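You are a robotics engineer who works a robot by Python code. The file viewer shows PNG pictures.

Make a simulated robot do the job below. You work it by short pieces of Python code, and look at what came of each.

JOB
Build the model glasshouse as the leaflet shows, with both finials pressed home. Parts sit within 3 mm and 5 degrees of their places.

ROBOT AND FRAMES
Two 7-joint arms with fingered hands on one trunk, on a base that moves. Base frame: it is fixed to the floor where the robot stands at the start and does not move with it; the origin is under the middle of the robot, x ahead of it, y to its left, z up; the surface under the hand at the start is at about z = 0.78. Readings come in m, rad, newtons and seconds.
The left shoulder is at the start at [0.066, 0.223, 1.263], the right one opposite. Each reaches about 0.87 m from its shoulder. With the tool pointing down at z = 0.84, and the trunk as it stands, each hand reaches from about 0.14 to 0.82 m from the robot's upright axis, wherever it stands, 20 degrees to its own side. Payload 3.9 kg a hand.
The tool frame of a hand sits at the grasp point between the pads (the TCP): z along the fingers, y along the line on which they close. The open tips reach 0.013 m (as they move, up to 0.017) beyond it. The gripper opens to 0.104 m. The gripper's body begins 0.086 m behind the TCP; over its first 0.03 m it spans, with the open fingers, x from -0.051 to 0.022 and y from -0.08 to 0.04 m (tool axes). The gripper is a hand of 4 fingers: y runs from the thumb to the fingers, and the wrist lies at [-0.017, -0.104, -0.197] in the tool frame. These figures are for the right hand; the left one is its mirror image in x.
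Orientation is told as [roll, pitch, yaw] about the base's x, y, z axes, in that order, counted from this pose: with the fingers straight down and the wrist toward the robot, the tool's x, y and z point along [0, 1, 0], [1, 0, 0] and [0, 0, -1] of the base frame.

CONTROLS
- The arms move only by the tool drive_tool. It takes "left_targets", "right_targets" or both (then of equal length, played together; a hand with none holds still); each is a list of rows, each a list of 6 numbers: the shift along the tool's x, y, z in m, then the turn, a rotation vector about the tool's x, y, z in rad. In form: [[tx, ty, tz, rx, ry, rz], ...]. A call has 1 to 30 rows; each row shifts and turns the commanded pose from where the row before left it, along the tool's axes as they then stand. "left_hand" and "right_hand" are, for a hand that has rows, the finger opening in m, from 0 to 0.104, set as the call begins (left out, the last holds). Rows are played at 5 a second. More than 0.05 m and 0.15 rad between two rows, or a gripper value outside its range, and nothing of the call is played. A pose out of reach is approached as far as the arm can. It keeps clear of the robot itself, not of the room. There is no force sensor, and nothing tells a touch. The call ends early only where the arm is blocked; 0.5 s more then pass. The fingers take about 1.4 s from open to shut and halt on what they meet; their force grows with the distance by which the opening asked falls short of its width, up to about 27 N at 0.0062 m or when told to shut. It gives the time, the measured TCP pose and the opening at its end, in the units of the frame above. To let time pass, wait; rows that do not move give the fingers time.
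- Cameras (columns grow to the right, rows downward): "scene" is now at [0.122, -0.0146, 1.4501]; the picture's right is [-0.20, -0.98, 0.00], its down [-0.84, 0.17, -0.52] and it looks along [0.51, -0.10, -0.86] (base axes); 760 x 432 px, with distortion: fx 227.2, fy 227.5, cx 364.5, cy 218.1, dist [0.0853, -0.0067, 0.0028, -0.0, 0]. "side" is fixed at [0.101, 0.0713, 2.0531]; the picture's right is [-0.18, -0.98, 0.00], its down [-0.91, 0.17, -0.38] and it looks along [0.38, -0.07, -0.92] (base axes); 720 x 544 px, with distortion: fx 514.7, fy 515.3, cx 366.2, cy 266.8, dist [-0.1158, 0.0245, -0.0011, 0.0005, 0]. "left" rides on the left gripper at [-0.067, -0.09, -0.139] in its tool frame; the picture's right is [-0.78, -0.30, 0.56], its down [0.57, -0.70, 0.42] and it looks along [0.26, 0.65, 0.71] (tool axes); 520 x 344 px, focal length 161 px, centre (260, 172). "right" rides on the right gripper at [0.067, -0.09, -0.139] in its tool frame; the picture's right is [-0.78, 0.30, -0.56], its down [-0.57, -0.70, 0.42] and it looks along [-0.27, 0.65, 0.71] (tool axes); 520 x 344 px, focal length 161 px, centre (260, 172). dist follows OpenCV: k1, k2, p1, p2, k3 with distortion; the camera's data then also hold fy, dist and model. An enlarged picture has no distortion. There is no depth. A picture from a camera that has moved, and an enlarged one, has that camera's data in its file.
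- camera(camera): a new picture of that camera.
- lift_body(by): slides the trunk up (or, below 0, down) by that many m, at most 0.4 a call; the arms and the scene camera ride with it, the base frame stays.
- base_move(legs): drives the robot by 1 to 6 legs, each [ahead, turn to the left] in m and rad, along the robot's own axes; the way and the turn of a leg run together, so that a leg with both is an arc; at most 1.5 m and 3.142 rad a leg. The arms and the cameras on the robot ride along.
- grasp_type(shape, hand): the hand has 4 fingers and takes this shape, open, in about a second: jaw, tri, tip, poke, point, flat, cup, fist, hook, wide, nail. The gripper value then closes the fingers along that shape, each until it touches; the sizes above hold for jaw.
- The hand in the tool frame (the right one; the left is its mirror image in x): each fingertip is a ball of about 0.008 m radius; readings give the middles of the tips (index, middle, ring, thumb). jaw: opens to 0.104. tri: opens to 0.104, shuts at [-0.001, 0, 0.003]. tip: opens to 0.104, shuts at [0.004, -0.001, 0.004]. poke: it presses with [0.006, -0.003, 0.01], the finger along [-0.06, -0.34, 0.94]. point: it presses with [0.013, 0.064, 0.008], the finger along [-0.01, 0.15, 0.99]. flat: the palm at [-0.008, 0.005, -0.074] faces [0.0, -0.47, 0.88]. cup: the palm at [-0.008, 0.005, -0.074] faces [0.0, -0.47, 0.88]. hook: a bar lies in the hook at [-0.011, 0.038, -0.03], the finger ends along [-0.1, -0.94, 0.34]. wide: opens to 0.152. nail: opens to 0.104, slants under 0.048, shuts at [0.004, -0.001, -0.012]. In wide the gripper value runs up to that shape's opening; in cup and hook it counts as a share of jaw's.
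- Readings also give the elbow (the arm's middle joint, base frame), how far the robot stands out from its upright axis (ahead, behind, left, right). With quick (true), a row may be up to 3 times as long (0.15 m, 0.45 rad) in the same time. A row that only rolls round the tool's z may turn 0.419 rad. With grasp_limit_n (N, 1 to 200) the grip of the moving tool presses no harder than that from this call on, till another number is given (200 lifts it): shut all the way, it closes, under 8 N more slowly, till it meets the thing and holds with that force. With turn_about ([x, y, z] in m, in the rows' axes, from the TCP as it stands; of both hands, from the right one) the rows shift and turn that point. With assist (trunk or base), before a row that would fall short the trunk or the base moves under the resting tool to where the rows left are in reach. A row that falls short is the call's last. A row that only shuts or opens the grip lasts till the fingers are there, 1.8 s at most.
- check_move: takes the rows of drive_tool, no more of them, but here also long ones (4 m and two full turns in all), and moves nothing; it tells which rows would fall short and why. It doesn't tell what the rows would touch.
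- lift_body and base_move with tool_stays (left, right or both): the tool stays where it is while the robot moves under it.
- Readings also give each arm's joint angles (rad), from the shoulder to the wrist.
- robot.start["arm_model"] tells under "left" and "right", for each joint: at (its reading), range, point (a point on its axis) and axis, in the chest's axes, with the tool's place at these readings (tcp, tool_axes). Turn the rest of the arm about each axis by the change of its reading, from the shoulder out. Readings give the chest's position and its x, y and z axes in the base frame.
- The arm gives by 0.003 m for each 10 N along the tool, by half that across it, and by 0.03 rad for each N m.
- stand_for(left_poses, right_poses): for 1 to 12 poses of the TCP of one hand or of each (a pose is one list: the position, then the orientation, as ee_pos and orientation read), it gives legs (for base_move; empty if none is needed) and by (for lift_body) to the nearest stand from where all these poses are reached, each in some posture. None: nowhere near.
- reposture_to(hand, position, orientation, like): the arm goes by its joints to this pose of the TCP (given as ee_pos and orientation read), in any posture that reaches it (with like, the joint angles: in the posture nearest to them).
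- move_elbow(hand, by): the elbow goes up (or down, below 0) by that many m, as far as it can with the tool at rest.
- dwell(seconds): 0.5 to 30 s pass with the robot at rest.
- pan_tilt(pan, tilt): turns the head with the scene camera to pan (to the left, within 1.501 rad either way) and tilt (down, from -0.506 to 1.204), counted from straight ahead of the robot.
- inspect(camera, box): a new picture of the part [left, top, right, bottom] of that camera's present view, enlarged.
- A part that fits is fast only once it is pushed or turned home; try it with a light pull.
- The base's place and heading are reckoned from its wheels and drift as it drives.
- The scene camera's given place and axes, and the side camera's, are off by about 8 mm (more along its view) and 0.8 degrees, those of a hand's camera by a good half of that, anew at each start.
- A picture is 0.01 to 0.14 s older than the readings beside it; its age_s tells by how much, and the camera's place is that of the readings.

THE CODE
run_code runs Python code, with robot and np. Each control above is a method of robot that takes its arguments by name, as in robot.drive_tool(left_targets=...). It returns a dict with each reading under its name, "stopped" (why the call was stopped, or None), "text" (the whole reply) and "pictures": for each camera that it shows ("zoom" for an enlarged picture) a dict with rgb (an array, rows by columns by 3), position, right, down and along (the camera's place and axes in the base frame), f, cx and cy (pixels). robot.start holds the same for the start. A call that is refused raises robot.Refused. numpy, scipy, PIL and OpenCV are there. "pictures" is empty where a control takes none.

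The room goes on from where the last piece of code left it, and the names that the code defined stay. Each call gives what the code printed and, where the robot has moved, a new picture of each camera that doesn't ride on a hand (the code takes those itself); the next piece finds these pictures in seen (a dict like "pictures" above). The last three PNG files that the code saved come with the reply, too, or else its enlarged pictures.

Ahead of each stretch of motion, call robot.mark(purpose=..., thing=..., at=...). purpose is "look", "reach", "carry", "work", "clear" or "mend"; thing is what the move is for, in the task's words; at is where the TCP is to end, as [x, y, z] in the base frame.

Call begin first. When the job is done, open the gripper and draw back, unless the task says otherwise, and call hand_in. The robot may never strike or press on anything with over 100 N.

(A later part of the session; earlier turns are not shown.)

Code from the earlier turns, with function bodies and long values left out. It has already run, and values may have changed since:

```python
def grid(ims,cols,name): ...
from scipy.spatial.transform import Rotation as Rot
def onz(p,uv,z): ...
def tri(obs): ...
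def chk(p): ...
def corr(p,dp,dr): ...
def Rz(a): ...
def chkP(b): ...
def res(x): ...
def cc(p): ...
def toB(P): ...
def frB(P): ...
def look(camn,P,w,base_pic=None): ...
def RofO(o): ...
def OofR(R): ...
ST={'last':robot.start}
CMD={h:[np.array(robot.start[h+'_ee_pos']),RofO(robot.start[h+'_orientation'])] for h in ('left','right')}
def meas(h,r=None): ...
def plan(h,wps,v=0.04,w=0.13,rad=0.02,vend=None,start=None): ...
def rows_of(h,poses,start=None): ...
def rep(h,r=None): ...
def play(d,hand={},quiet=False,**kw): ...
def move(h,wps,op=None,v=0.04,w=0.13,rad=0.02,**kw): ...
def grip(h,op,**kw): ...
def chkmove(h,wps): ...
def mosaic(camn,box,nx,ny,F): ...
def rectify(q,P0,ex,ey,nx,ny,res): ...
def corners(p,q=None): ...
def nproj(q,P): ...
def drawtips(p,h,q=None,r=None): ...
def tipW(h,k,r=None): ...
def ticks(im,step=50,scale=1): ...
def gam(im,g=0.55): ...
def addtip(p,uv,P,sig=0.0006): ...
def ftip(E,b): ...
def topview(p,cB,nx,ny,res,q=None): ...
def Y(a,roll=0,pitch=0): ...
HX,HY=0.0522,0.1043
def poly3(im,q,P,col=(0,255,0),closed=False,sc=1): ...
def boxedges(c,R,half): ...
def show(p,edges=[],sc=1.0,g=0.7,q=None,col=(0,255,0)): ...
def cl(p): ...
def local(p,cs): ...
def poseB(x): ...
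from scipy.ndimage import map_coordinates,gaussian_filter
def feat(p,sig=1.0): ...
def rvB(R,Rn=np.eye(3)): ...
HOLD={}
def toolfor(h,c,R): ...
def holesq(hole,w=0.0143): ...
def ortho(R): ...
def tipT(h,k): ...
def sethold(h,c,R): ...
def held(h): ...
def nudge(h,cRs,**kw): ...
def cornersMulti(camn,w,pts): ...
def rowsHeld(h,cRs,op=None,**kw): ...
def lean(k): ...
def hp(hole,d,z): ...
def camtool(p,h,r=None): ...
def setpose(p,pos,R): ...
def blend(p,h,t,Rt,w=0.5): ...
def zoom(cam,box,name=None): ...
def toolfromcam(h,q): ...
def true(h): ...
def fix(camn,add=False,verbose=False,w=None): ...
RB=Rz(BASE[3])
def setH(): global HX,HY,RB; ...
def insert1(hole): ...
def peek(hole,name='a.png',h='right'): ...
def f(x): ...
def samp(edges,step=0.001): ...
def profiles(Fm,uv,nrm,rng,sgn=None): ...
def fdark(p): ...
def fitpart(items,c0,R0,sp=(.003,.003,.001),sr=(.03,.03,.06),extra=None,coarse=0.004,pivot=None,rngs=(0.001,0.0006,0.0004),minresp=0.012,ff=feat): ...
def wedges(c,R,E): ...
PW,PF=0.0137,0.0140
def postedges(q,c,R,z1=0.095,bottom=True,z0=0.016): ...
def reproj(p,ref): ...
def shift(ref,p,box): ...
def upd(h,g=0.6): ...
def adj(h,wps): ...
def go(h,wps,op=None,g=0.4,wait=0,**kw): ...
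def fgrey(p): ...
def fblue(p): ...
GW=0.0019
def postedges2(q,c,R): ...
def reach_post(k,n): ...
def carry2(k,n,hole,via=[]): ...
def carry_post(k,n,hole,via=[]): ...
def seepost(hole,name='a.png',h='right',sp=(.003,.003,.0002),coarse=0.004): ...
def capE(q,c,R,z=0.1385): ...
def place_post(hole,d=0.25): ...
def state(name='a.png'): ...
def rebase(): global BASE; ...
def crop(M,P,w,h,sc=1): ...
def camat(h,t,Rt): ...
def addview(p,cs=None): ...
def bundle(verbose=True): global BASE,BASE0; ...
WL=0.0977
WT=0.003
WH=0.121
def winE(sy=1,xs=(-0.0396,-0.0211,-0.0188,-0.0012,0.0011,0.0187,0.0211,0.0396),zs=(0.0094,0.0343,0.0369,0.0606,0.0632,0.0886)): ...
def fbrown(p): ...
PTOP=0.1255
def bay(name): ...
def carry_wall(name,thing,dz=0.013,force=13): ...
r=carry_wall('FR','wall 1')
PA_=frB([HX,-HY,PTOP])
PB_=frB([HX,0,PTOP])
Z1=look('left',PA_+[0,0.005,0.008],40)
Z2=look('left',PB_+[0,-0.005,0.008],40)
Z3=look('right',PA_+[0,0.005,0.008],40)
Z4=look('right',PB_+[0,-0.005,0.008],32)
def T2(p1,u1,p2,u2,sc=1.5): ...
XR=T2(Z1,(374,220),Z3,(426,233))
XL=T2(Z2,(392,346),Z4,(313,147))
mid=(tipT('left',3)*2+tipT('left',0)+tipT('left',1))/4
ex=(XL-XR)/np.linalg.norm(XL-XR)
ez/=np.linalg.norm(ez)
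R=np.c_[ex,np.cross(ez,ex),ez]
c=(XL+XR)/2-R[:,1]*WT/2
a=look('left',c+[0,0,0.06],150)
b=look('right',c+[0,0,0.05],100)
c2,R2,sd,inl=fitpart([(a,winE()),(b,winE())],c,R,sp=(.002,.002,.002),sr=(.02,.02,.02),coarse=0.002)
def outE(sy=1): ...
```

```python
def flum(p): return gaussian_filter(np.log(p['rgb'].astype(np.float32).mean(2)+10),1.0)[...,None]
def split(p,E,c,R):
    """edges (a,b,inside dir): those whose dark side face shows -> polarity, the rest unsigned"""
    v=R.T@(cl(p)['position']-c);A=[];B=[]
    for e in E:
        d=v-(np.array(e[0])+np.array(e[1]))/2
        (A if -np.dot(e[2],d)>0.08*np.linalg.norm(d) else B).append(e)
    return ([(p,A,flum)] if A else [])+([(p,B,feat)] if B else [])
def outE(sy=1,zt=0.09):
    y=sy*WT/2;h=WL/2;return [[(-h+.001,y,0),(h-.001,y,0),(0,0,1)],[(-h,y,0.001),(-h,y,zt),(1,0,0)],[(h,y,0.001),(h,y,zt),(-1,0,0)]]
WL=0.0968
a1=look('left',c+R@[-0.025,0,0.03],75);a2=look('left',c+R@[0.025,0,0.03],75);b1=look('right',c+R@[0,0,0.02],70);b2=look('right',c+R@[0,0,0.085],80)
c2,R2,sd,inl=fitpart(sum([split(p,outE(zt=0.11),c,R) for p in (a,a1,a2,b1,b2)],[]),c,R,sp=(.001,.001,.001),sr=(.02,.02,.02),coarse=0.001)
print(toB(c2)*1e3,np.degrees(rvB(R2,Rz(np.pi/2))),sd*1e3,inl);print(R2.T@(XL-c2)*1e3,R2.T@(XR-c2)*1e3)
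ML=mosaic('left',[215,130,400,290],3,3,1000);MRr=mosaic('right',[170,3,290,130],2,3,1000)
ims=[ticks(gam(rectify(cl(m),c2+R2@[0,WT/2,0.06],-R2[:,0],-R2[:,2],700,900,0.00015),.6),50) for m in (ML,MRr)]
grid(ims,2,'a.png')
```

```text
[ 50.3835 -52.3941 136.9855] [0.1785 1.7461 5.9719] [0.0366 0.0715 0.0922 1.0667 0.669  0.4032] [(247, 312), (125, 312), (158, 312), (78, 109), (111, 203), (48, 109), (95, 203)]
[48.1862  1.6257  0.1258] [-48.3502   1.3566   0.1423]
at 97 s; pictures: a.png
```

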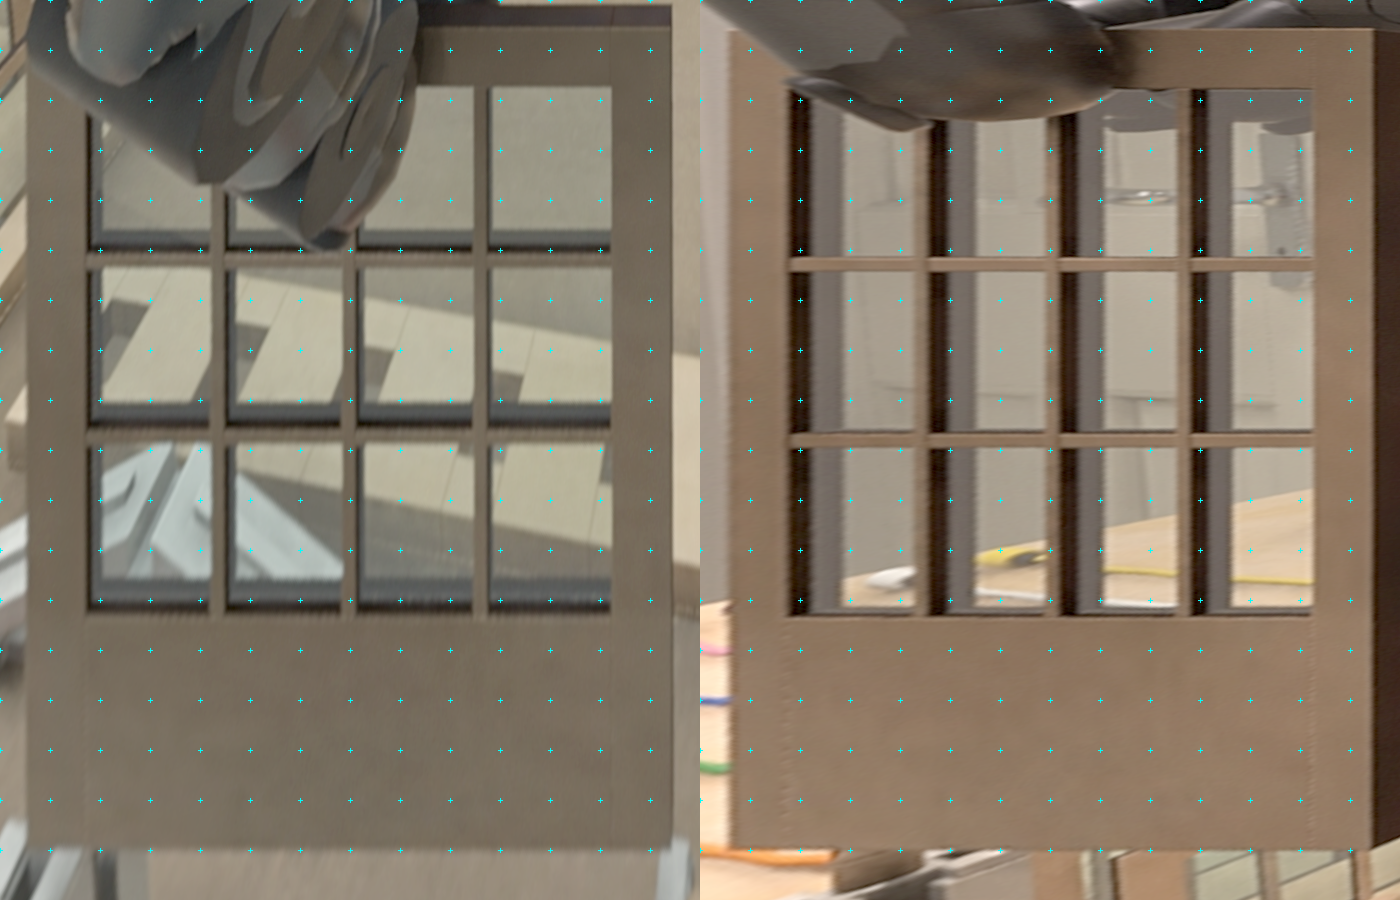

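```python
WL,WH,PTOP=0.0967,0.1231,0.1234
def winE(sy=1,xs=(-0.0394,-0.02075,-0.01865,-0.00105,0.00105,0.01865,0.02075,0.0394),zs=(0.0352,0.0605,0.0626,0.0870,0.0890,0.1143)):
    y=sy*WT/2;E=[]
    for i in range(0,len(xs),2):
        for j in range(0,len(zs),2):
            x0,x1,z0,z1=xs[i],xs[i+1],zs[j],zs[j+1];m=0.002
            E+=[[(x0,y,z0+m),(x0,y,z1-m),(-1,0,0)],[(x1,y,z0+m),(x1,y,z1-m),(1,0,0)],[(x0+m,y,z0),(x1-m,y,z0),(0,0,-1)],[(x0+m,y,z1),(x1-m,y,z1),(0,0,1)]]
    return E
def face(p,c,R): return 1 if (R.T@(cl(p)['position']-c))[1]>0 else -1
def postfit(hole,cams=('left','right')):
    c0=frB([*hole,-0.015]);items=[]
    for cm in cams:
        p=look(cm,frB([*hole,0.105]),45 if cm=='left' else 40);v=RB.T@(cl(p)['position']-c0);sx,sy=np.sign(v[:2]);h=PW/2;z0,z1=0.105,0.135;G=[]
        n=np.linalg.norm(v[:2])
        if abs(v[1])>0.3*n: G+=[[(-sx*GW,sy*h,z0),(-sx*GW,sy*h,z1),(-sx,0,0)],[(sx*GW,sy*h,z0),(sx*GW,sy*h,z1),(sx,0,0)]]
        if abs(v[0])>0.3*n: G+=[[(sx*h,-sy*GW,z0),(sx*h,-sy*GW,z1),(0,-sy,0)],[(sx*h,sy*GW,z0),(sx*h,sy*GW,z1),(0,sy,0)]]
        items+=[(p,G,flum),(p,[[(-sx*h,sy*h,z0),(-sx*h,sy*h,z1)],[(sx*h,-sy*h,z0),(sx*h,-sy*h,z1)]],feat)]
    c,R,sd,inl=fitpart(items,c0,RB,sp=(.0002,.0002,.00002),sr=(.01,.01,.005),coarse=0.002)
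    return toB(c+R@[0,0,0.1384])[:2],inl
PATT={'win':winE}
def seewall(name,coarse=0.002,png='a.png',posts=True,rightcam=True):
    fix('left');fix('right',w=110);c,R=held('left');b,Rw=bay(name)
    a=look('left',c+R@[0,0,0.06],150);a1=look('left',c+R@[-0.03,0,0.02],70);a2=look('left',c+R@[0.03,0,0.02],70);b1=look('right',c+R@[0,0,0.03],85)
    items=[]
    for p in (a,a1,a2)+((b1,) if rightcam else ()):
        sy=face(p,c,R);v=R.T@(cl(p)['position']-c)
        items+=split(p,outE(sy,0.11 if p is a or p is b1 else 0.05)*(1 if p is a else 2)+(PATT['win'](sy) if (p is a or p is b1 and abs(v[1])>0.12*np.linalg.norm(v)) else []),c,R)
    c,R,sd,inl=fitpart(items,c,R,sp=(.002,.002,.001),sr=(.015,.015,.03),coarse=coarse,rngs=(0.0007,0.0005,0.0004))
    sethold('left',c,R)
    ends=np.array([toB(c+R@[s_*WL/2,0,0]) for s_ in(-1,1)])
    u=(RB.T@Rw)[:2,0];H2=[b-u*HY/2,b+u*HY/2];PT=np.array(H2)
    if posts:
        for k in(0,1):
            PT[k],il=postfit(H2[k]);print(' post off',np.round((PT[k]-H2[k])*1e3,2),il,end=';')
    n=np.array([-u[1],u[0]])
    print('\nend across',np.round([(ends[k,:2]-PT[k])@n*1e3 for k in(0,1)],2),'along',round((ends[:,:2].mean(0)-PT.mean(0))@u*1e3,2),'z',np.round((ends[:,2]-PTOP)*1e3,2),'rot',np.round(np.degrees(Rot.from_matrix(Rw.T@R).as_rotvec()),2),inl,'hold',np.round(HOLD['left'][0]*1e3,1))
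    ims=[]
    for p in (a1,a2,b1):
        W=wedges(c,R,outE(face(p,c,R),WH)+PATT['win'](face(p,c,R)))
        for k in (0,1): W+=[[frB([*(PT[k]+np.array(s_)*PW/2),PTOP]) for s_ in[(1,1),(-1,1),(-1,-1),(1,-1),(1,1)]]]
        ims.append(show(p,W,1.0,q=cl(p)))
    grid(ims,3,png)
    d=PT[1]-PT[0];d/=np.linalg.norm(d)
    return PT.mean(0),RB@Rz(np.arctan2(d[1],d[0])),c,R
sethold('left',c2,R2)
b_,Rw=bay('FR')
r=nudge('left',[(frB([*b_,PTOP+0.0095]),Rw)],v=0.004,w=0.04)
tb,tR,c,R=seewall('FR')
```

```text
left t 97.9 pos [ 0.491  -0.1599  1.0645] ori [ 0.004 -0.03  -0.07 ] err mm [1.2 2.  0.5] w 0.001 stop None
 post off [-0.01  0.15] [(55, 60), (37, 60), (90, 120), (49, 60)]; post off [0.06 0.38] [(60, 120), (14, 60), (60, 60), (20, 60)];
end across [-0.44  1.88] along 4.0 z [ 8.07 11.17] rot [ 0.25 -1.84  1.34] [(128, 410), (508, 722), (196, 384), (222, 384), (414, 574), (348, 870)] hold [  8.   -4.9 119.2]
at 98 s; pictures: scene, side, a.png
```

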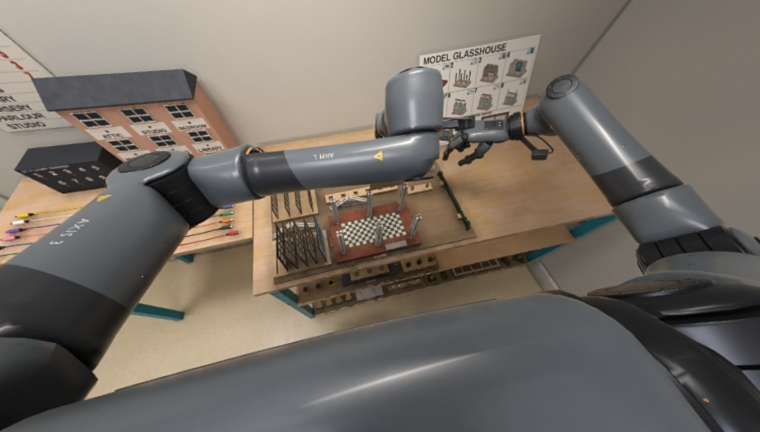

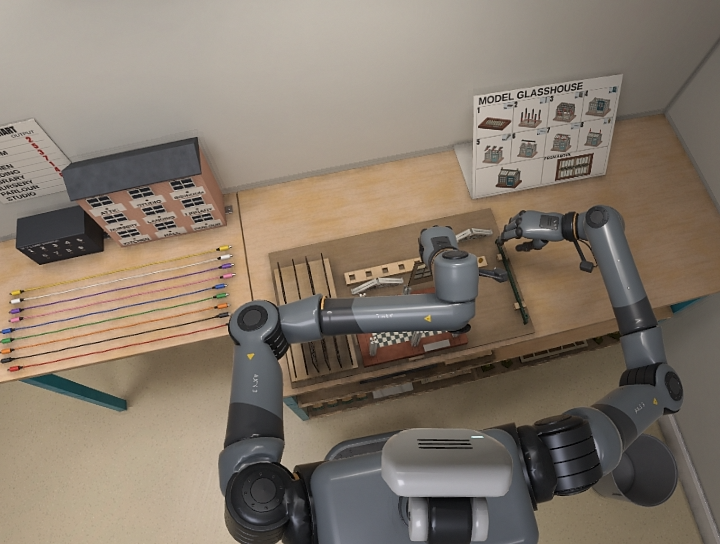

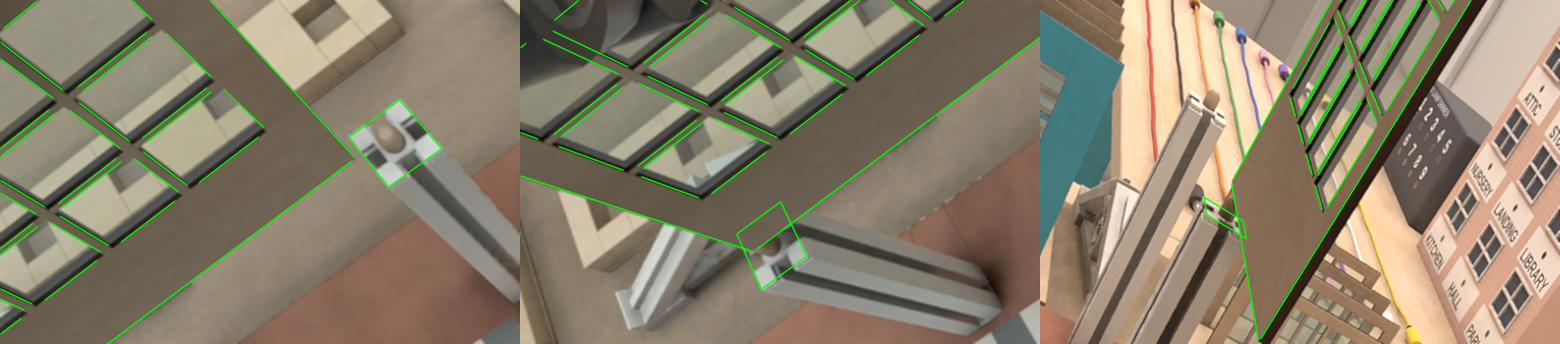

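```python
print(ST['last']['left_fingertips'])
g1=look('right',true('left')[0],60);g2=look('left',true('left')[0],80)
r=robot.dwell(seconds=1.0);ST['last']=r;print(r['left_fingertips'],r['left_grip_width'])
tb,tR,c,R=seewall('FR',posts=False)
g3=look('right',true('left')[0],60)
grid([gam(x['rgb'],.6) for x in (g1,g3,g2)],3,'b.png')
```

```text
[[-0.0068, 0.0076, 0.0044], [0.0108, 0.0057, 0.0027], [0.0303, 0.0039, -0.0001], [0.0001, -0.0069, 0.0016]]
[[-0.0068, 0.0076, 0.0044], [0.0104, 0.0071, 0.0035], [0.03, 0.0055, 0.0004], [0.0, -0.0067, 0.0032]] 0.0

end across [0.43 1.78] along 5.77 z [ 7.21 11.63] rot [ 0.65 -2.62  0.82] [(127, 410), (488, 722), (208, 384), (166, 384), (431, 614), (351, 830)] hold [  9.6  -5.5 119.6]
at 99 s; pictures: scene, side, a.png, b.png
```

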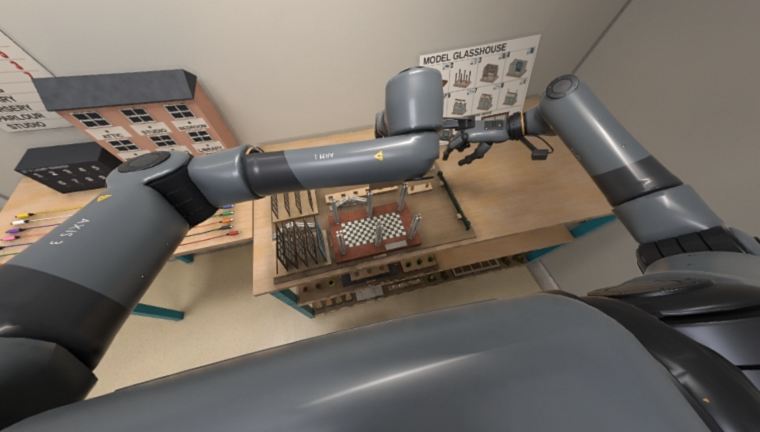

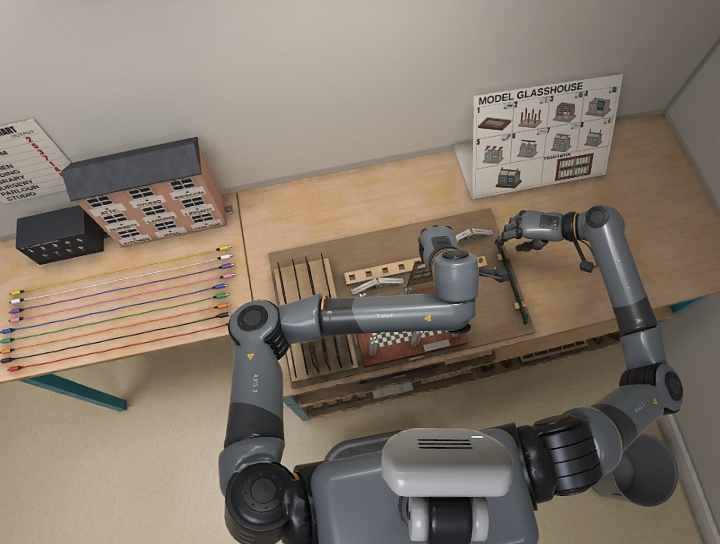

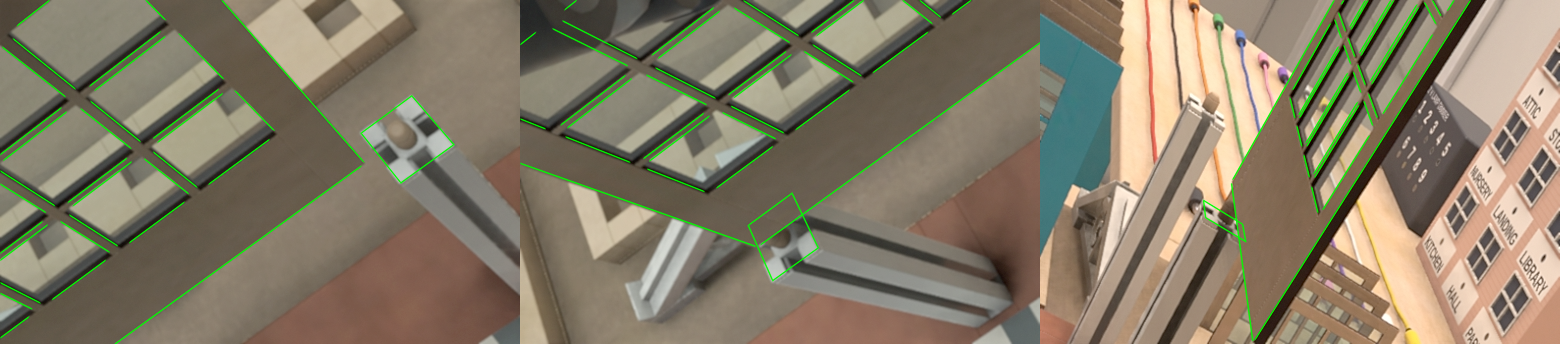

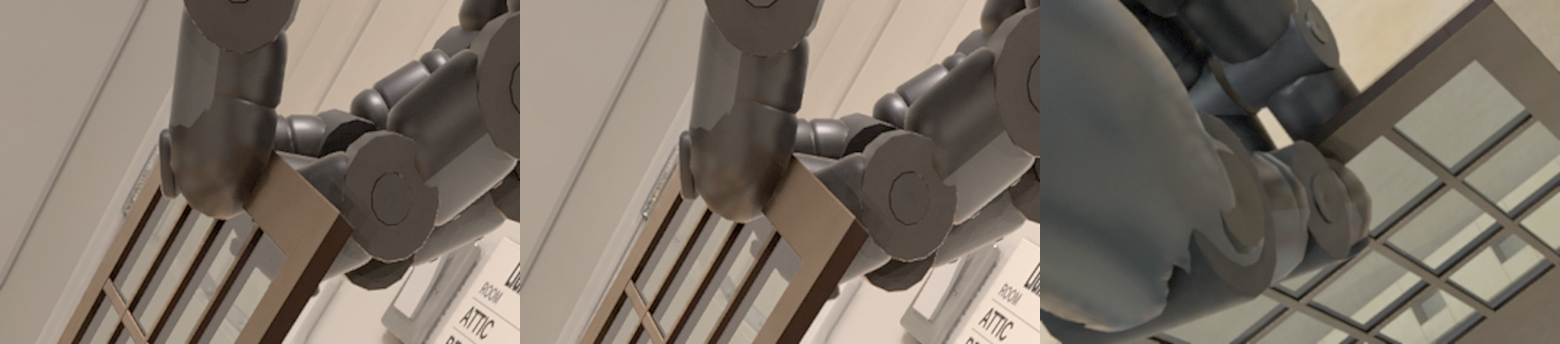

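```python
r=nudge('left',[(frB([*b_,PTOP+0.0095]),Rw)],v=0.004,w=0.04,grasp_limit_n=6)
print(r['left_fingertips'])
tb,tR,c,R=seewall('FR',posts=False,coarse=0.003)
r=robot.dwell(seconds=0.7);ST['last']=r;print(r['left_fingertips'],r['left_grip_width'])
tb,tR,c,R=seewall('FR',posts=False)
```

```text
left t 99.8 pos [ 0.4905 -0.1604  1.0649] ori [-0.038 -0.048 -0.083] err mm [1.  1.8 0.5] w 0.0011 stop None
[[-0.0068, 0.0076, 0.0044], [0.0104, 0.0071, 0.0035], [0.03, 0.0055, 0.0004], [-0.0012, -0.0082, 0.0016]]

end across [2.1 0. ] along -2.91 z [10.5   8.33] rot [ 0.11  1.29 -1.24] [(139, 410), (484, 722), (174, 384), (188, 384), (406, 574), (362, 870)] hold [  6.5  -6.3 119.5]
[[-0.0068, 0.0076, 0.0044], [0.0104, 0.0071, 0.0035], [0.03, 0.0055, 0.0004], [-0.0004, -0.0082, 0.0032]] 0.0003

end across [ 0.74 -0.64] along -1.49 z [9.84 8.79] rot [-0.25  0.63 -0.82] [(135, 410), (483, 722), (216, 384), (188, 384), (412, 574), (362, 870)] hold [  8.   -5.5 119.7]
at 100 s; pictures: scene, side, a.png
```

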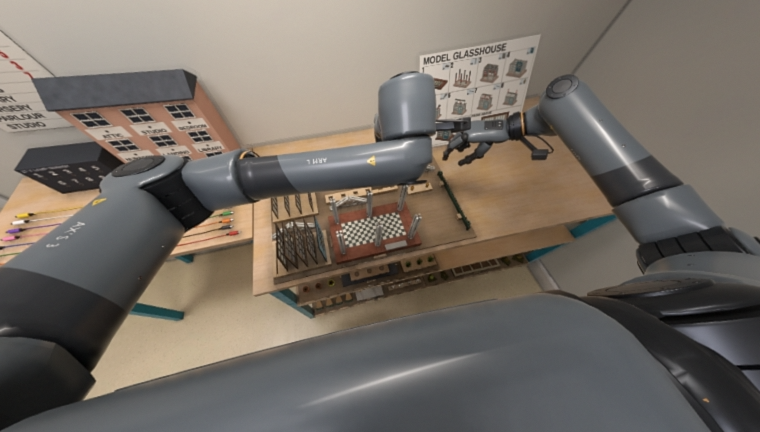

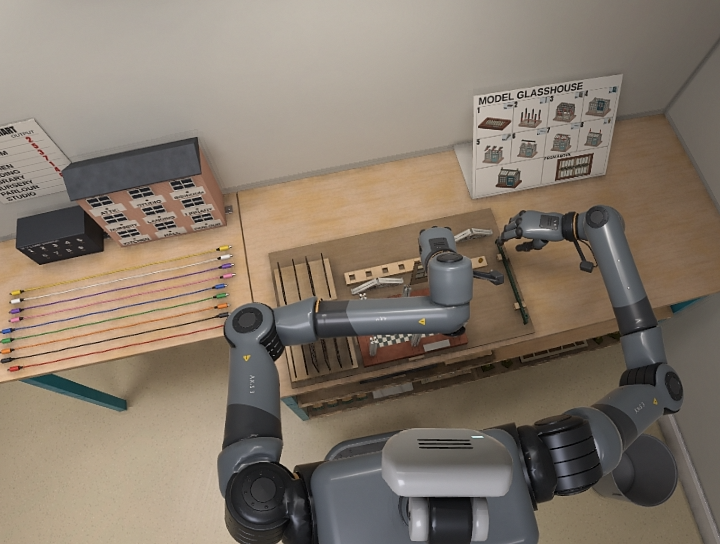

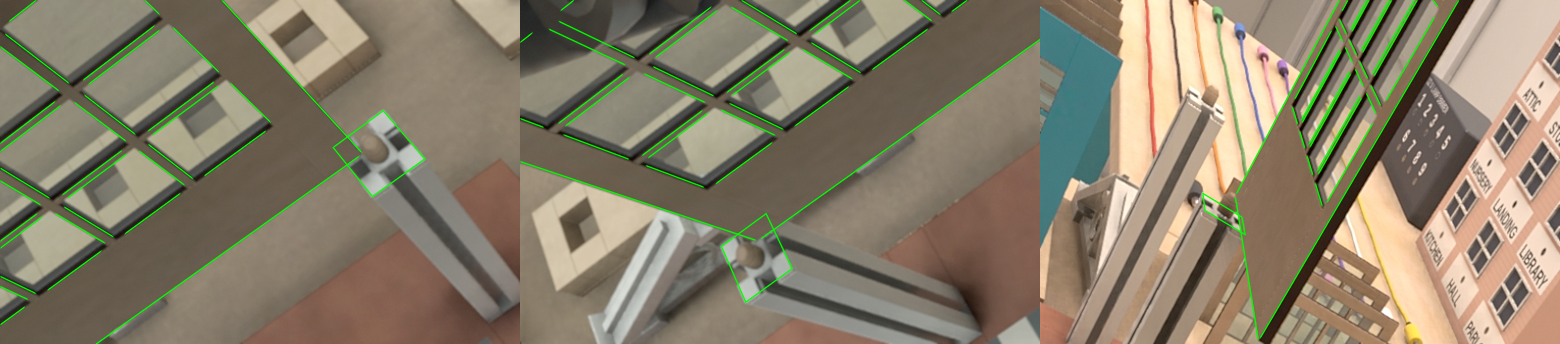

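```python
for i in range(4):
    r=robot.dwell(seconds=0.5);ST['last']=r;print(r['clock'],r['left_fingertips'],r['left_grip_width'],end='')
    tb,tR,c,R=seewall('FR',posts=False)
```

```text
101.0 [[-0.0068, 0.0076, 0.0044], [0.0104, 0.0071, 0.0035], [0.03, 0.0055, 0.0004], [-0.0004, -0.0082, 0.0032]] 0.0004
end across [ 1.08 -0.59] along -1.61 z [9.92 8.79] rot [-0.23  0.67 -0.99] [(134, 410), (475, 722), (208, 384), (160, 384), (409, 574), (355, 870)] hold [  7.9  -5.6 119.7]
101.5 [[-0.0068, 0.0076, 0.0044], [0.0104, 0.0071, 0.0035], [0.03, 0.0055, 0.0004], [-0.0004, -0.0082, 0.0032]] 0.0004
end across [ 1.11 -0.57] along -1.58 z [9.89 8.77] rot [-0.22  0.67 -0.99] [(130, 410), (486, 722), (210, 384), (154, 384), (409, 574), (364, 870)] hold [  7.9  -5.6 119.7]
102.0 [[-0.0068, 0.0076, 0.0044], [0.0104, 0.0071, 0.0035], [0.03, 0.0055, 0.0004], [-0.0004, -0.0082, 0.0032]] 0.0004
end across [ 1.13 -0.54] along -1.56 z [9.93 8.82] rot [-0.25  0.66 -0.99] [(140, 410), (500, 722), (196, 384), (208, 384), (409, 574), (347, 870)] hold [  7.9  -5.7 119.7]
102.5 [[-0.0068, 0.0076, 0.0044], [0.0104, 0.0071, 0.0035], [0.03, 0.0055, 0.0004], [-0.0004, -0.0082, 0.0032]] 0.0004
end across [ 1.07 -0.58] along -1.54 z [9.88 8.76] rot [-0.22  0.66 -0.98] [(127, 410), (472, 722), (204, 384), (152, 384), (409, 574), (359, 870)] hold [  8.   -5.6 119.7]
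at 102 s; pictures: scene, side, a.png
```

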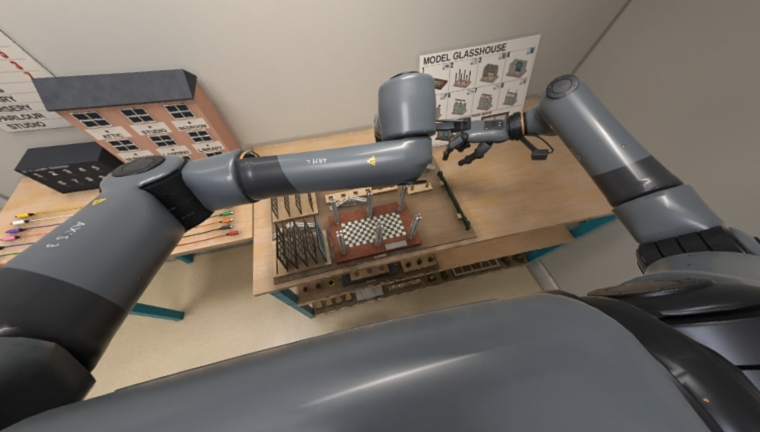

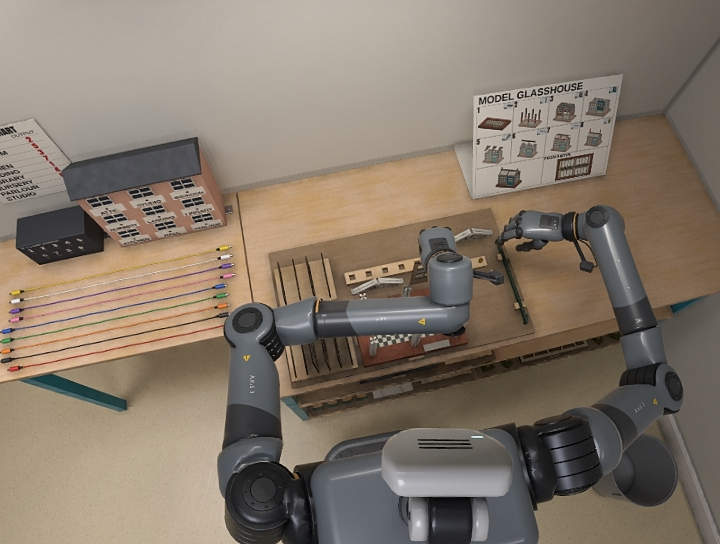

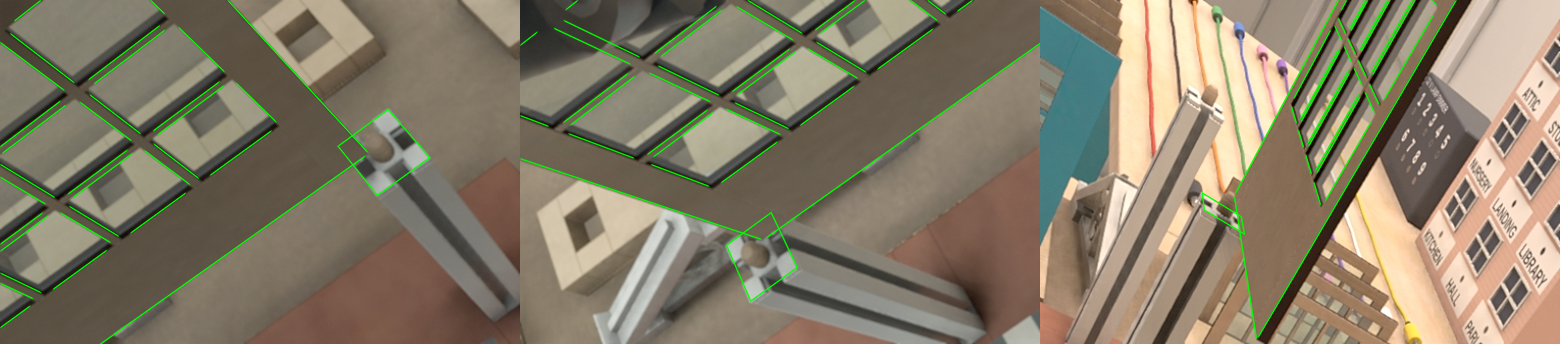

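```python
tb,tR,c,R=seewall('FR',coarse=0)
def wp(tb,z): return frB([*tb,z])
r=rowsHeld('left',[(wp(tb,PTOP+0.0085),tR),(wp(tb,PTOP+0.006),tR),(wp(tb,PTOP+0.0035),tR),(wp(tb,PTOP+0.0025),tR)])
tb,tR,c,R=seewall('FR',coarse=0.001)
```

```text
post off [0.05 0.15] [(57, 60), (30, 60), (90, 120), (48, 60)]; post off [-0.06  0.13] [(60, 120), (14, 60), (60, 60), (43, 60)];
end across [ 1.17 -0.61] along -1.66 z [9.91 8.82] rot [-0.24  0.65 -0.98] [(136, 410), (481, 722), (190, 384), (204, 384), (409, 574), (354, 870)] hold [  8.   -5.7 119.7]
left t 103.7 pos [ 0.4914 -0.1617  1.0575] ori [-0.029 -0.048 -0.067] err mm [1.1 0.2 0. ] w 0.0004 stop None
 post off [ 0.01 -0.43] [(58, 60), (30, 60), (90, 120), (51, 60)]; post off [0.01 0.22] [(60, 120), (11, 60), (60, 60), (21, 60)];
end across [-0.77 -1.97] along -1.95 z [2.95 1.38] rot [-0.52  0.93 -0.71] [(136, 410), (476, 722), (180, 384), (202, 384), (419, 601), (378, 843)] hold [  6.4  -5.3 119.8]
at 104 s; pictures: scene, side, a.png
```

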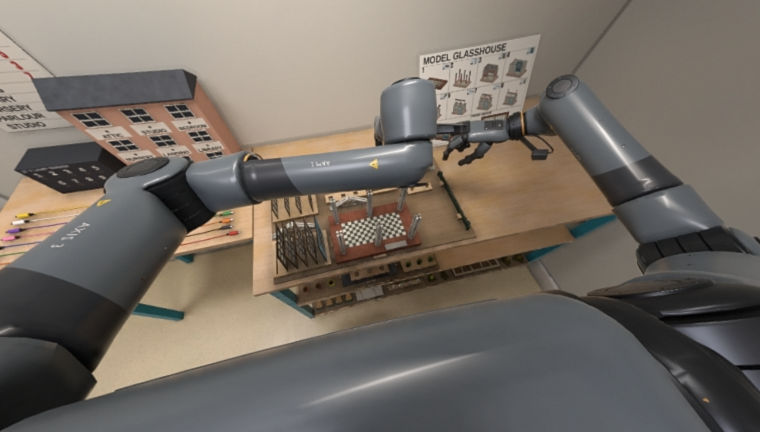

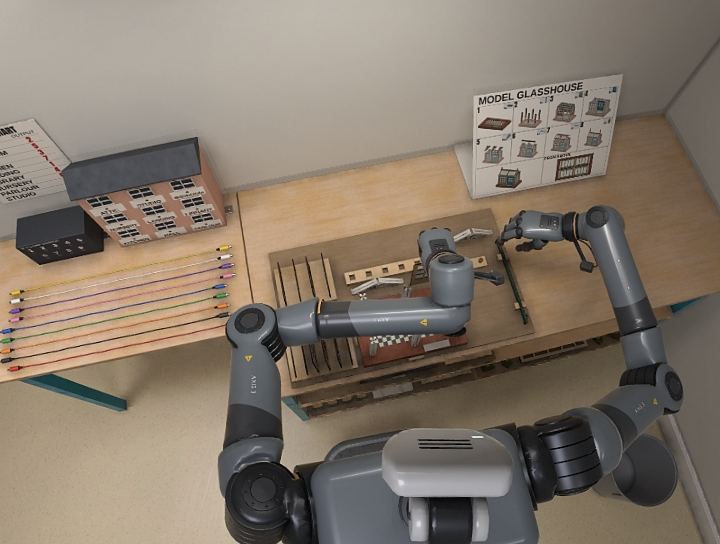

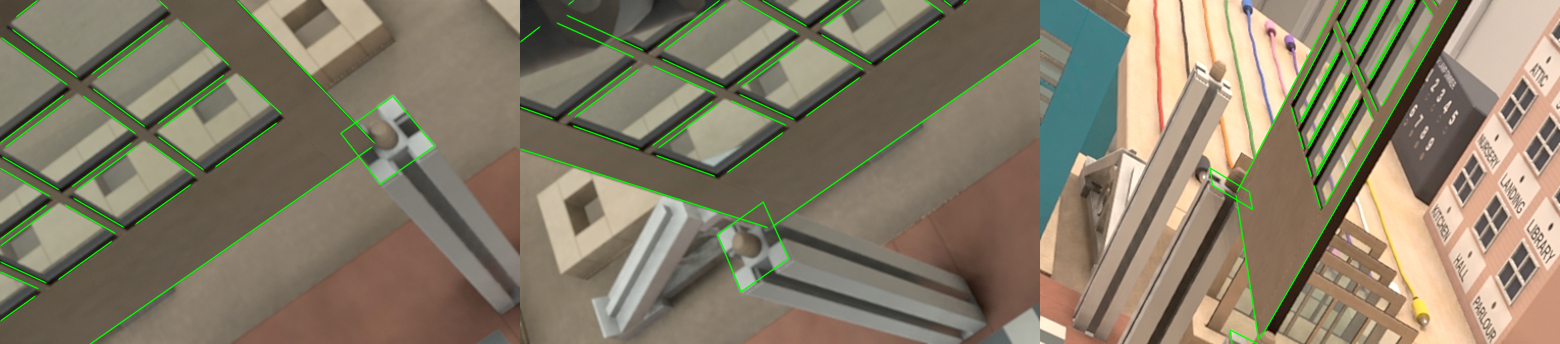

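```python
tb=b_+[0,0.0001];tR=Rw
r=rowsHeld('left',[(wp(tb,PTOP+0.0025),tR),(wp(tb,PTOP+0.0022),tR)])
print(r['left_fingertips'])
tb,tR,c,R=seewall('FR',coarse=0.0015)
```

```text
left t 104.4 pos [ 0.4912 -0.1616  1.0585] ori [-0.017 -0.036 -0.054] err mm [1.1 0.2 1. ] w 0.0004 stop None
[[-0.0068, 0.0076, 0.0044], [0.0104, 0.0071, 0.0035], [0.03, 0.0055, 0.0004], [-0.0004, -0.0082, 0.0032]]
 post off [0.05 0.11] [(60, 60), (25, 60), (90, 120), (40, 60)]; post off [0.02 0.3 ] [(56, 120), (14, 60), (60, 60), (20, 60)];
end across [0.29 0.51] along -1.06 z [3.05 2.7 ] rot [0.11 0.21 0.15] [(136, 410), (457, 722), (164, 384), (220, 384), (421, 588), (356, 856)] hold [  6.4  -5.1 119.8]
at 104 s; pictures: scene, side, a.png
```

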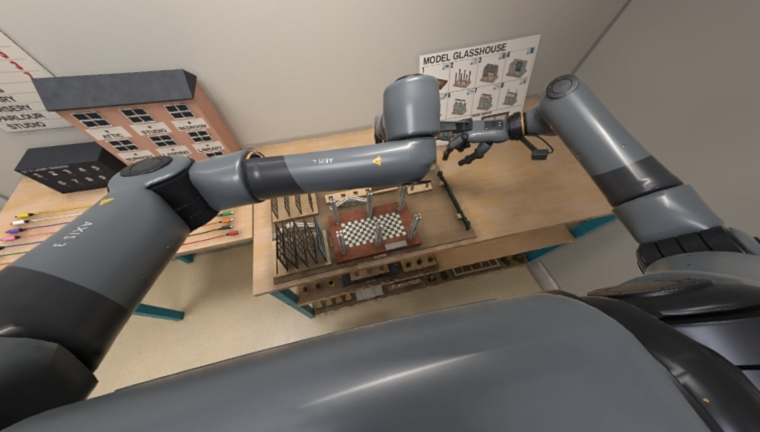

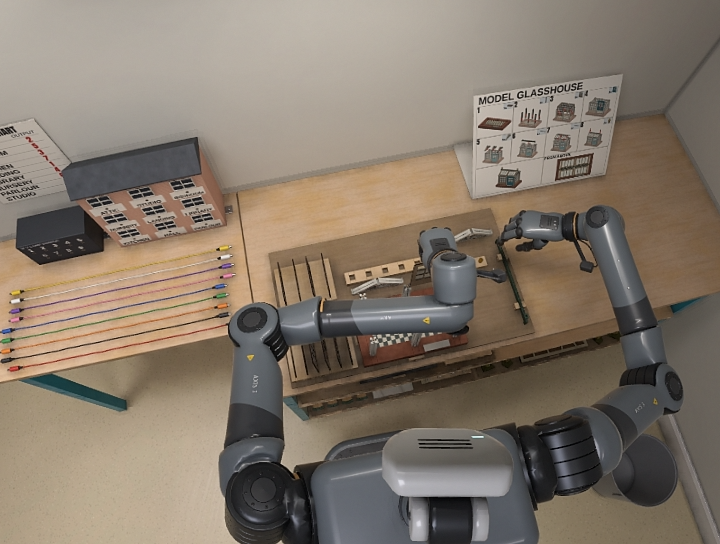

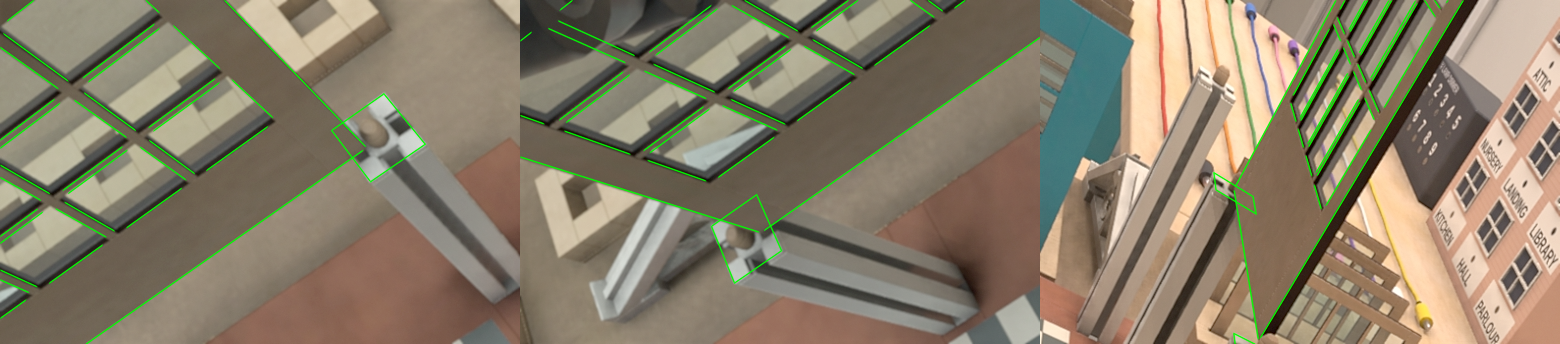

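```python
z0=(true('left')[0]-CMD['left'][0])[2]
r=rowsHeld('left',[(wp(tb,PTOP+z),R) for z in (0.0018,0.0003,-0.0018,-0.0045)])
tb2,tR2,c,R=seewall('FR',coarse=0.0015);print('lag',((true('left')[0]-CMD['left'][0])[2]-z0)*1e3)
```

```text
left t 105.5 pos [ 0.4927 -0.1603  1.0513] ori [-0.019 -0.034 -0.055] err mm [2.3 0.4 1.2] w 0.0004 stop None
 post off [0.04 0.12] [(60, 60), (12, 60), (90, 120), (43, 60)]; post off [-0.09  0.19] [(62, 120), (24, 60), (55, 60), (29, 60)];
end across [-0.27 -0.22] along -0.35 z [-4.35 -4.93] rot [0.09 0.34 0.1 ] [(132, 410), (480, 722), (170, 384), (176, 384), (424, 628), (354, 816)] hold [  6.3  -5.1 119.8]
lag -0.16271408939738663
at 106 s; pictures: scene, side, a.png
```

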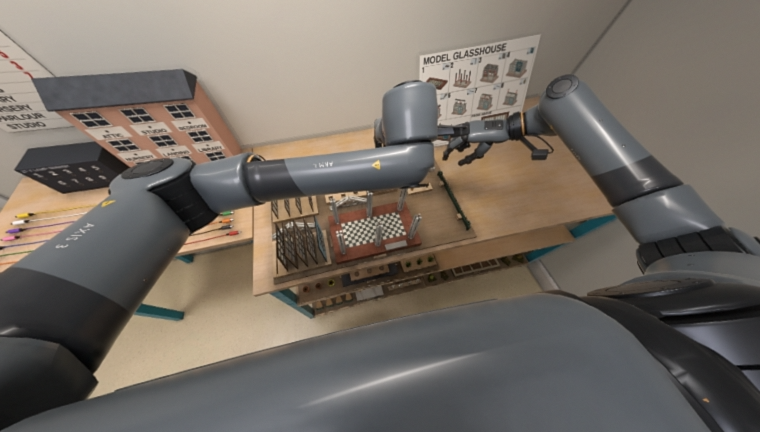

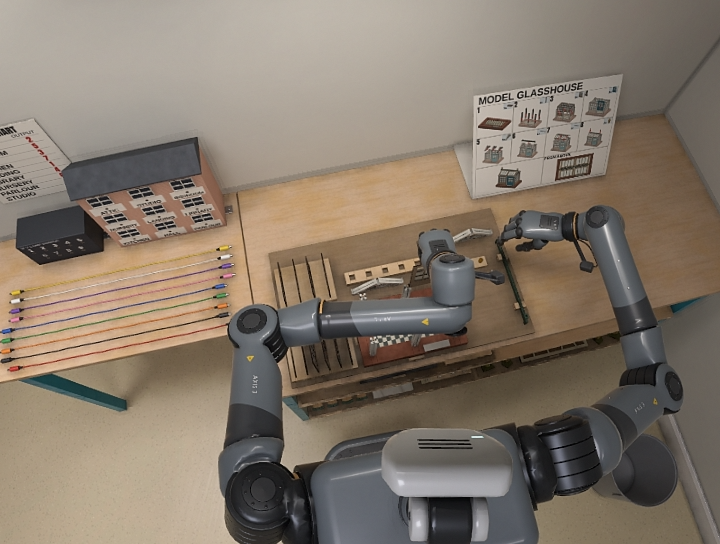

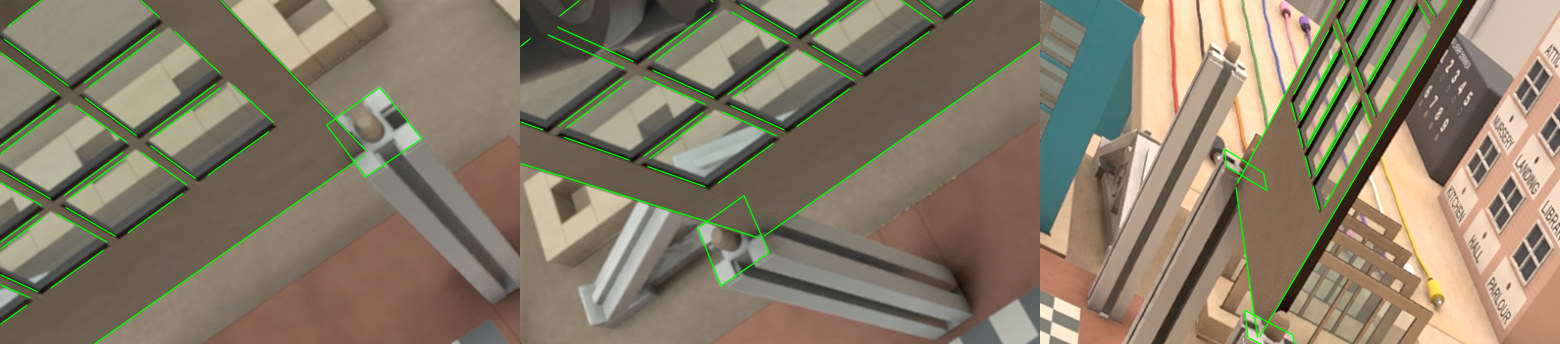

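```python
def lower_wall(name):
    b,Rw=bay(name);c,R=held('left')
    r=nudge('left',[(wp(b,0.09),Rw),(wp(b,0.0002),Rw)],v=0.024,rad=0.01)
    fix('left');c,R=held('left');print('by hand',toB(c)*1e3,'true-cmd',(true('left')[0]-CMD['left'][0])*1e3)
    c0=wp(b,0);a=look('left',c0+[0,0,0.07],170);b1=look('right',c0+[0,0,0.07],110)
    grid([show(p,wedges(c0,Rw,outE(face(p,c0,Rw),WH)+PATT['win'](face(p,c0,Rw))),1.4,q=cl(p)) for p in (a,b1)],2,'a.png')
lower_wall('FR')
```

```text
left t 107.3 pos [ 0.4913 -0.16    0.932 ] ori [-0.008 -0.036 -0.056] err mm [1.3 1.2 0.5] w 0.0004 stop None
by hand [ 52.1303 -51.7039  -0.3421] true-cmd [1.9572 0.6808 0.1193]
at 107 s; pictures: scene, side, a.png
```

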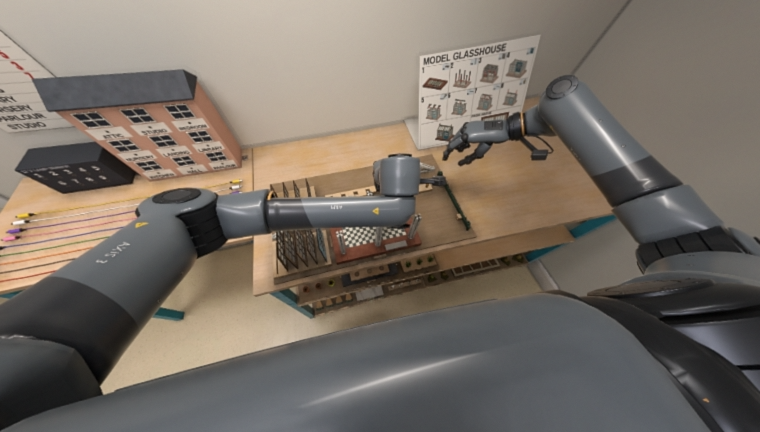

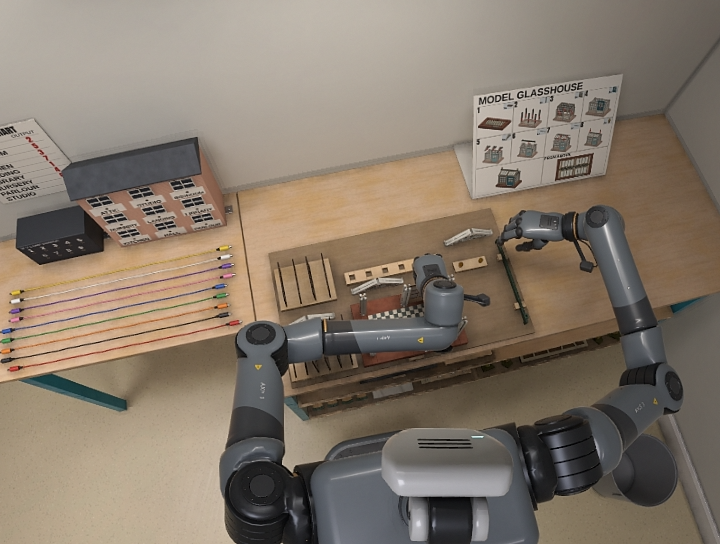

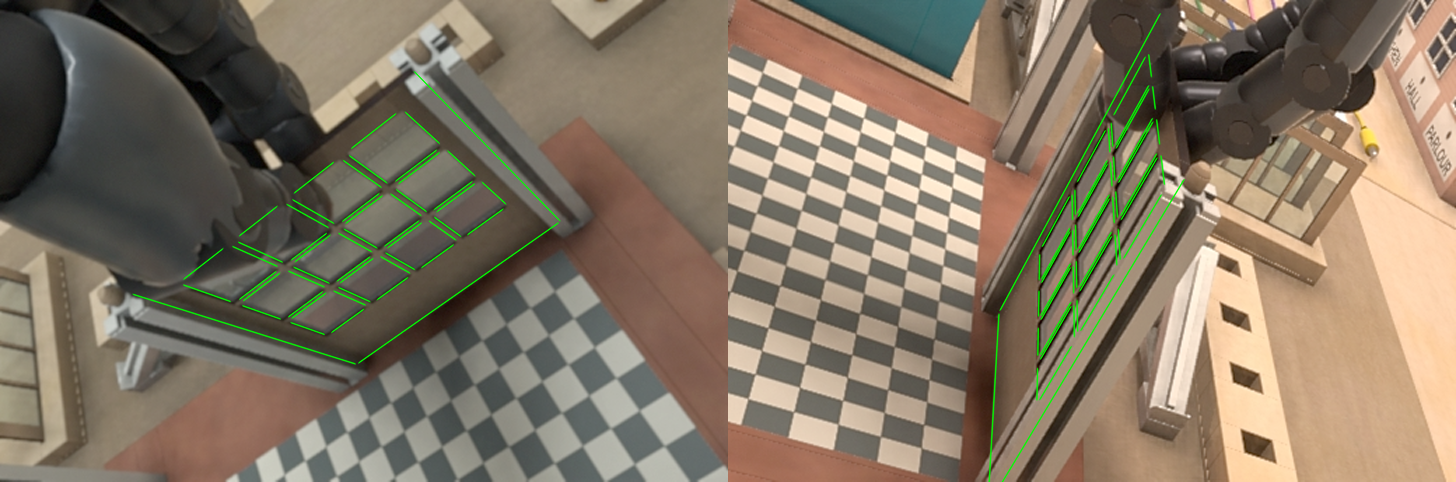

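```python
SLOT=[0.2973,0.2695,0.2416,0.2137,0.1858,0.158];WTOP=0.1045
YG=Y(np.radians(-92.5),pitch=-0.015)
def reach_wall(k,prev,thing):
    p=true('left')[0]
    robot.mark(purpose='clear',thing=prev,at=(p+[0,0,0.04]).tolist())
    play({'left':[tuple(CMD['left'])]},{'left':0.016},quiet=True)
    g=frB([-0.0206-0.004,SLOT[k]-0.001,WTOP-0.0068+0.0037])
    robot.mark(purpose='reach',thing=thing,at=g.tolist())
    upd('left',0.5)
    r=go('left',[(p+[0,0,0.05],None),(g+[0,0,0.065],YG),(g+[0,0,0.025],YG)],op=0.011,v=0.045,w=0.13,rad=0.018)
    fix('left',w=70);fix('side');fix('scene')
    out=[]
    a=look('left',frB([-0.0206,SLOT[k],0.05]),140);s_=look('scene',frB([-0.0206,SLOT[k]-0.01,0.09]),70)
    best=None
    for dy in(-0.007,0.0037):
        c0=frB([-0.0206,SLOT[k],WTOP-WH]);R=RB@Rot.from_rotvec([-dy/0.115,0,0]).as_matrix()
        c,R,sd,inl=fitpart(split(a,outE(1,0.12)[1:]+PATT['win'](1),c0,R),c0,R,sp=(.001,.001,.001),sr=(.01,.005,.005),coarse=0.001)
        sc=sum(i[0] for i in inl)
        if best is None or sc>best[0]: best=(sc,c,R,inl)
    _,c,R,inl=best;print('top',toB(c+R@[0,0,WH])*1e3,'bottom',toB(c)*1e3,inl)
    grid([show(a,wedges(c,R,PATT['win'](1)+outE(1,WH)),1.3,q=cl(a)),show(s_,wedges(c,R,[[(-WL/2,0,WH),(WL/2,0,WH)]]),q=cl(s_))],2,'a.png')
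    return g
g=reach_wall(1,'wall 1','wall 2')
```

```text
left t 112.3 pos [0.4003 0.1598 0.9391] ori [-0.002 -0.017 -1.58 ] err mm [-0.4 -0.3  1.2] w 0.0113 stop None
top [-21.26   263.4658 104.7491] bottom [-20.9209 271.0481 -18.1167] [(282, 410), (447, 646)]
at 112 s; pictures: scene, side, a.png
```

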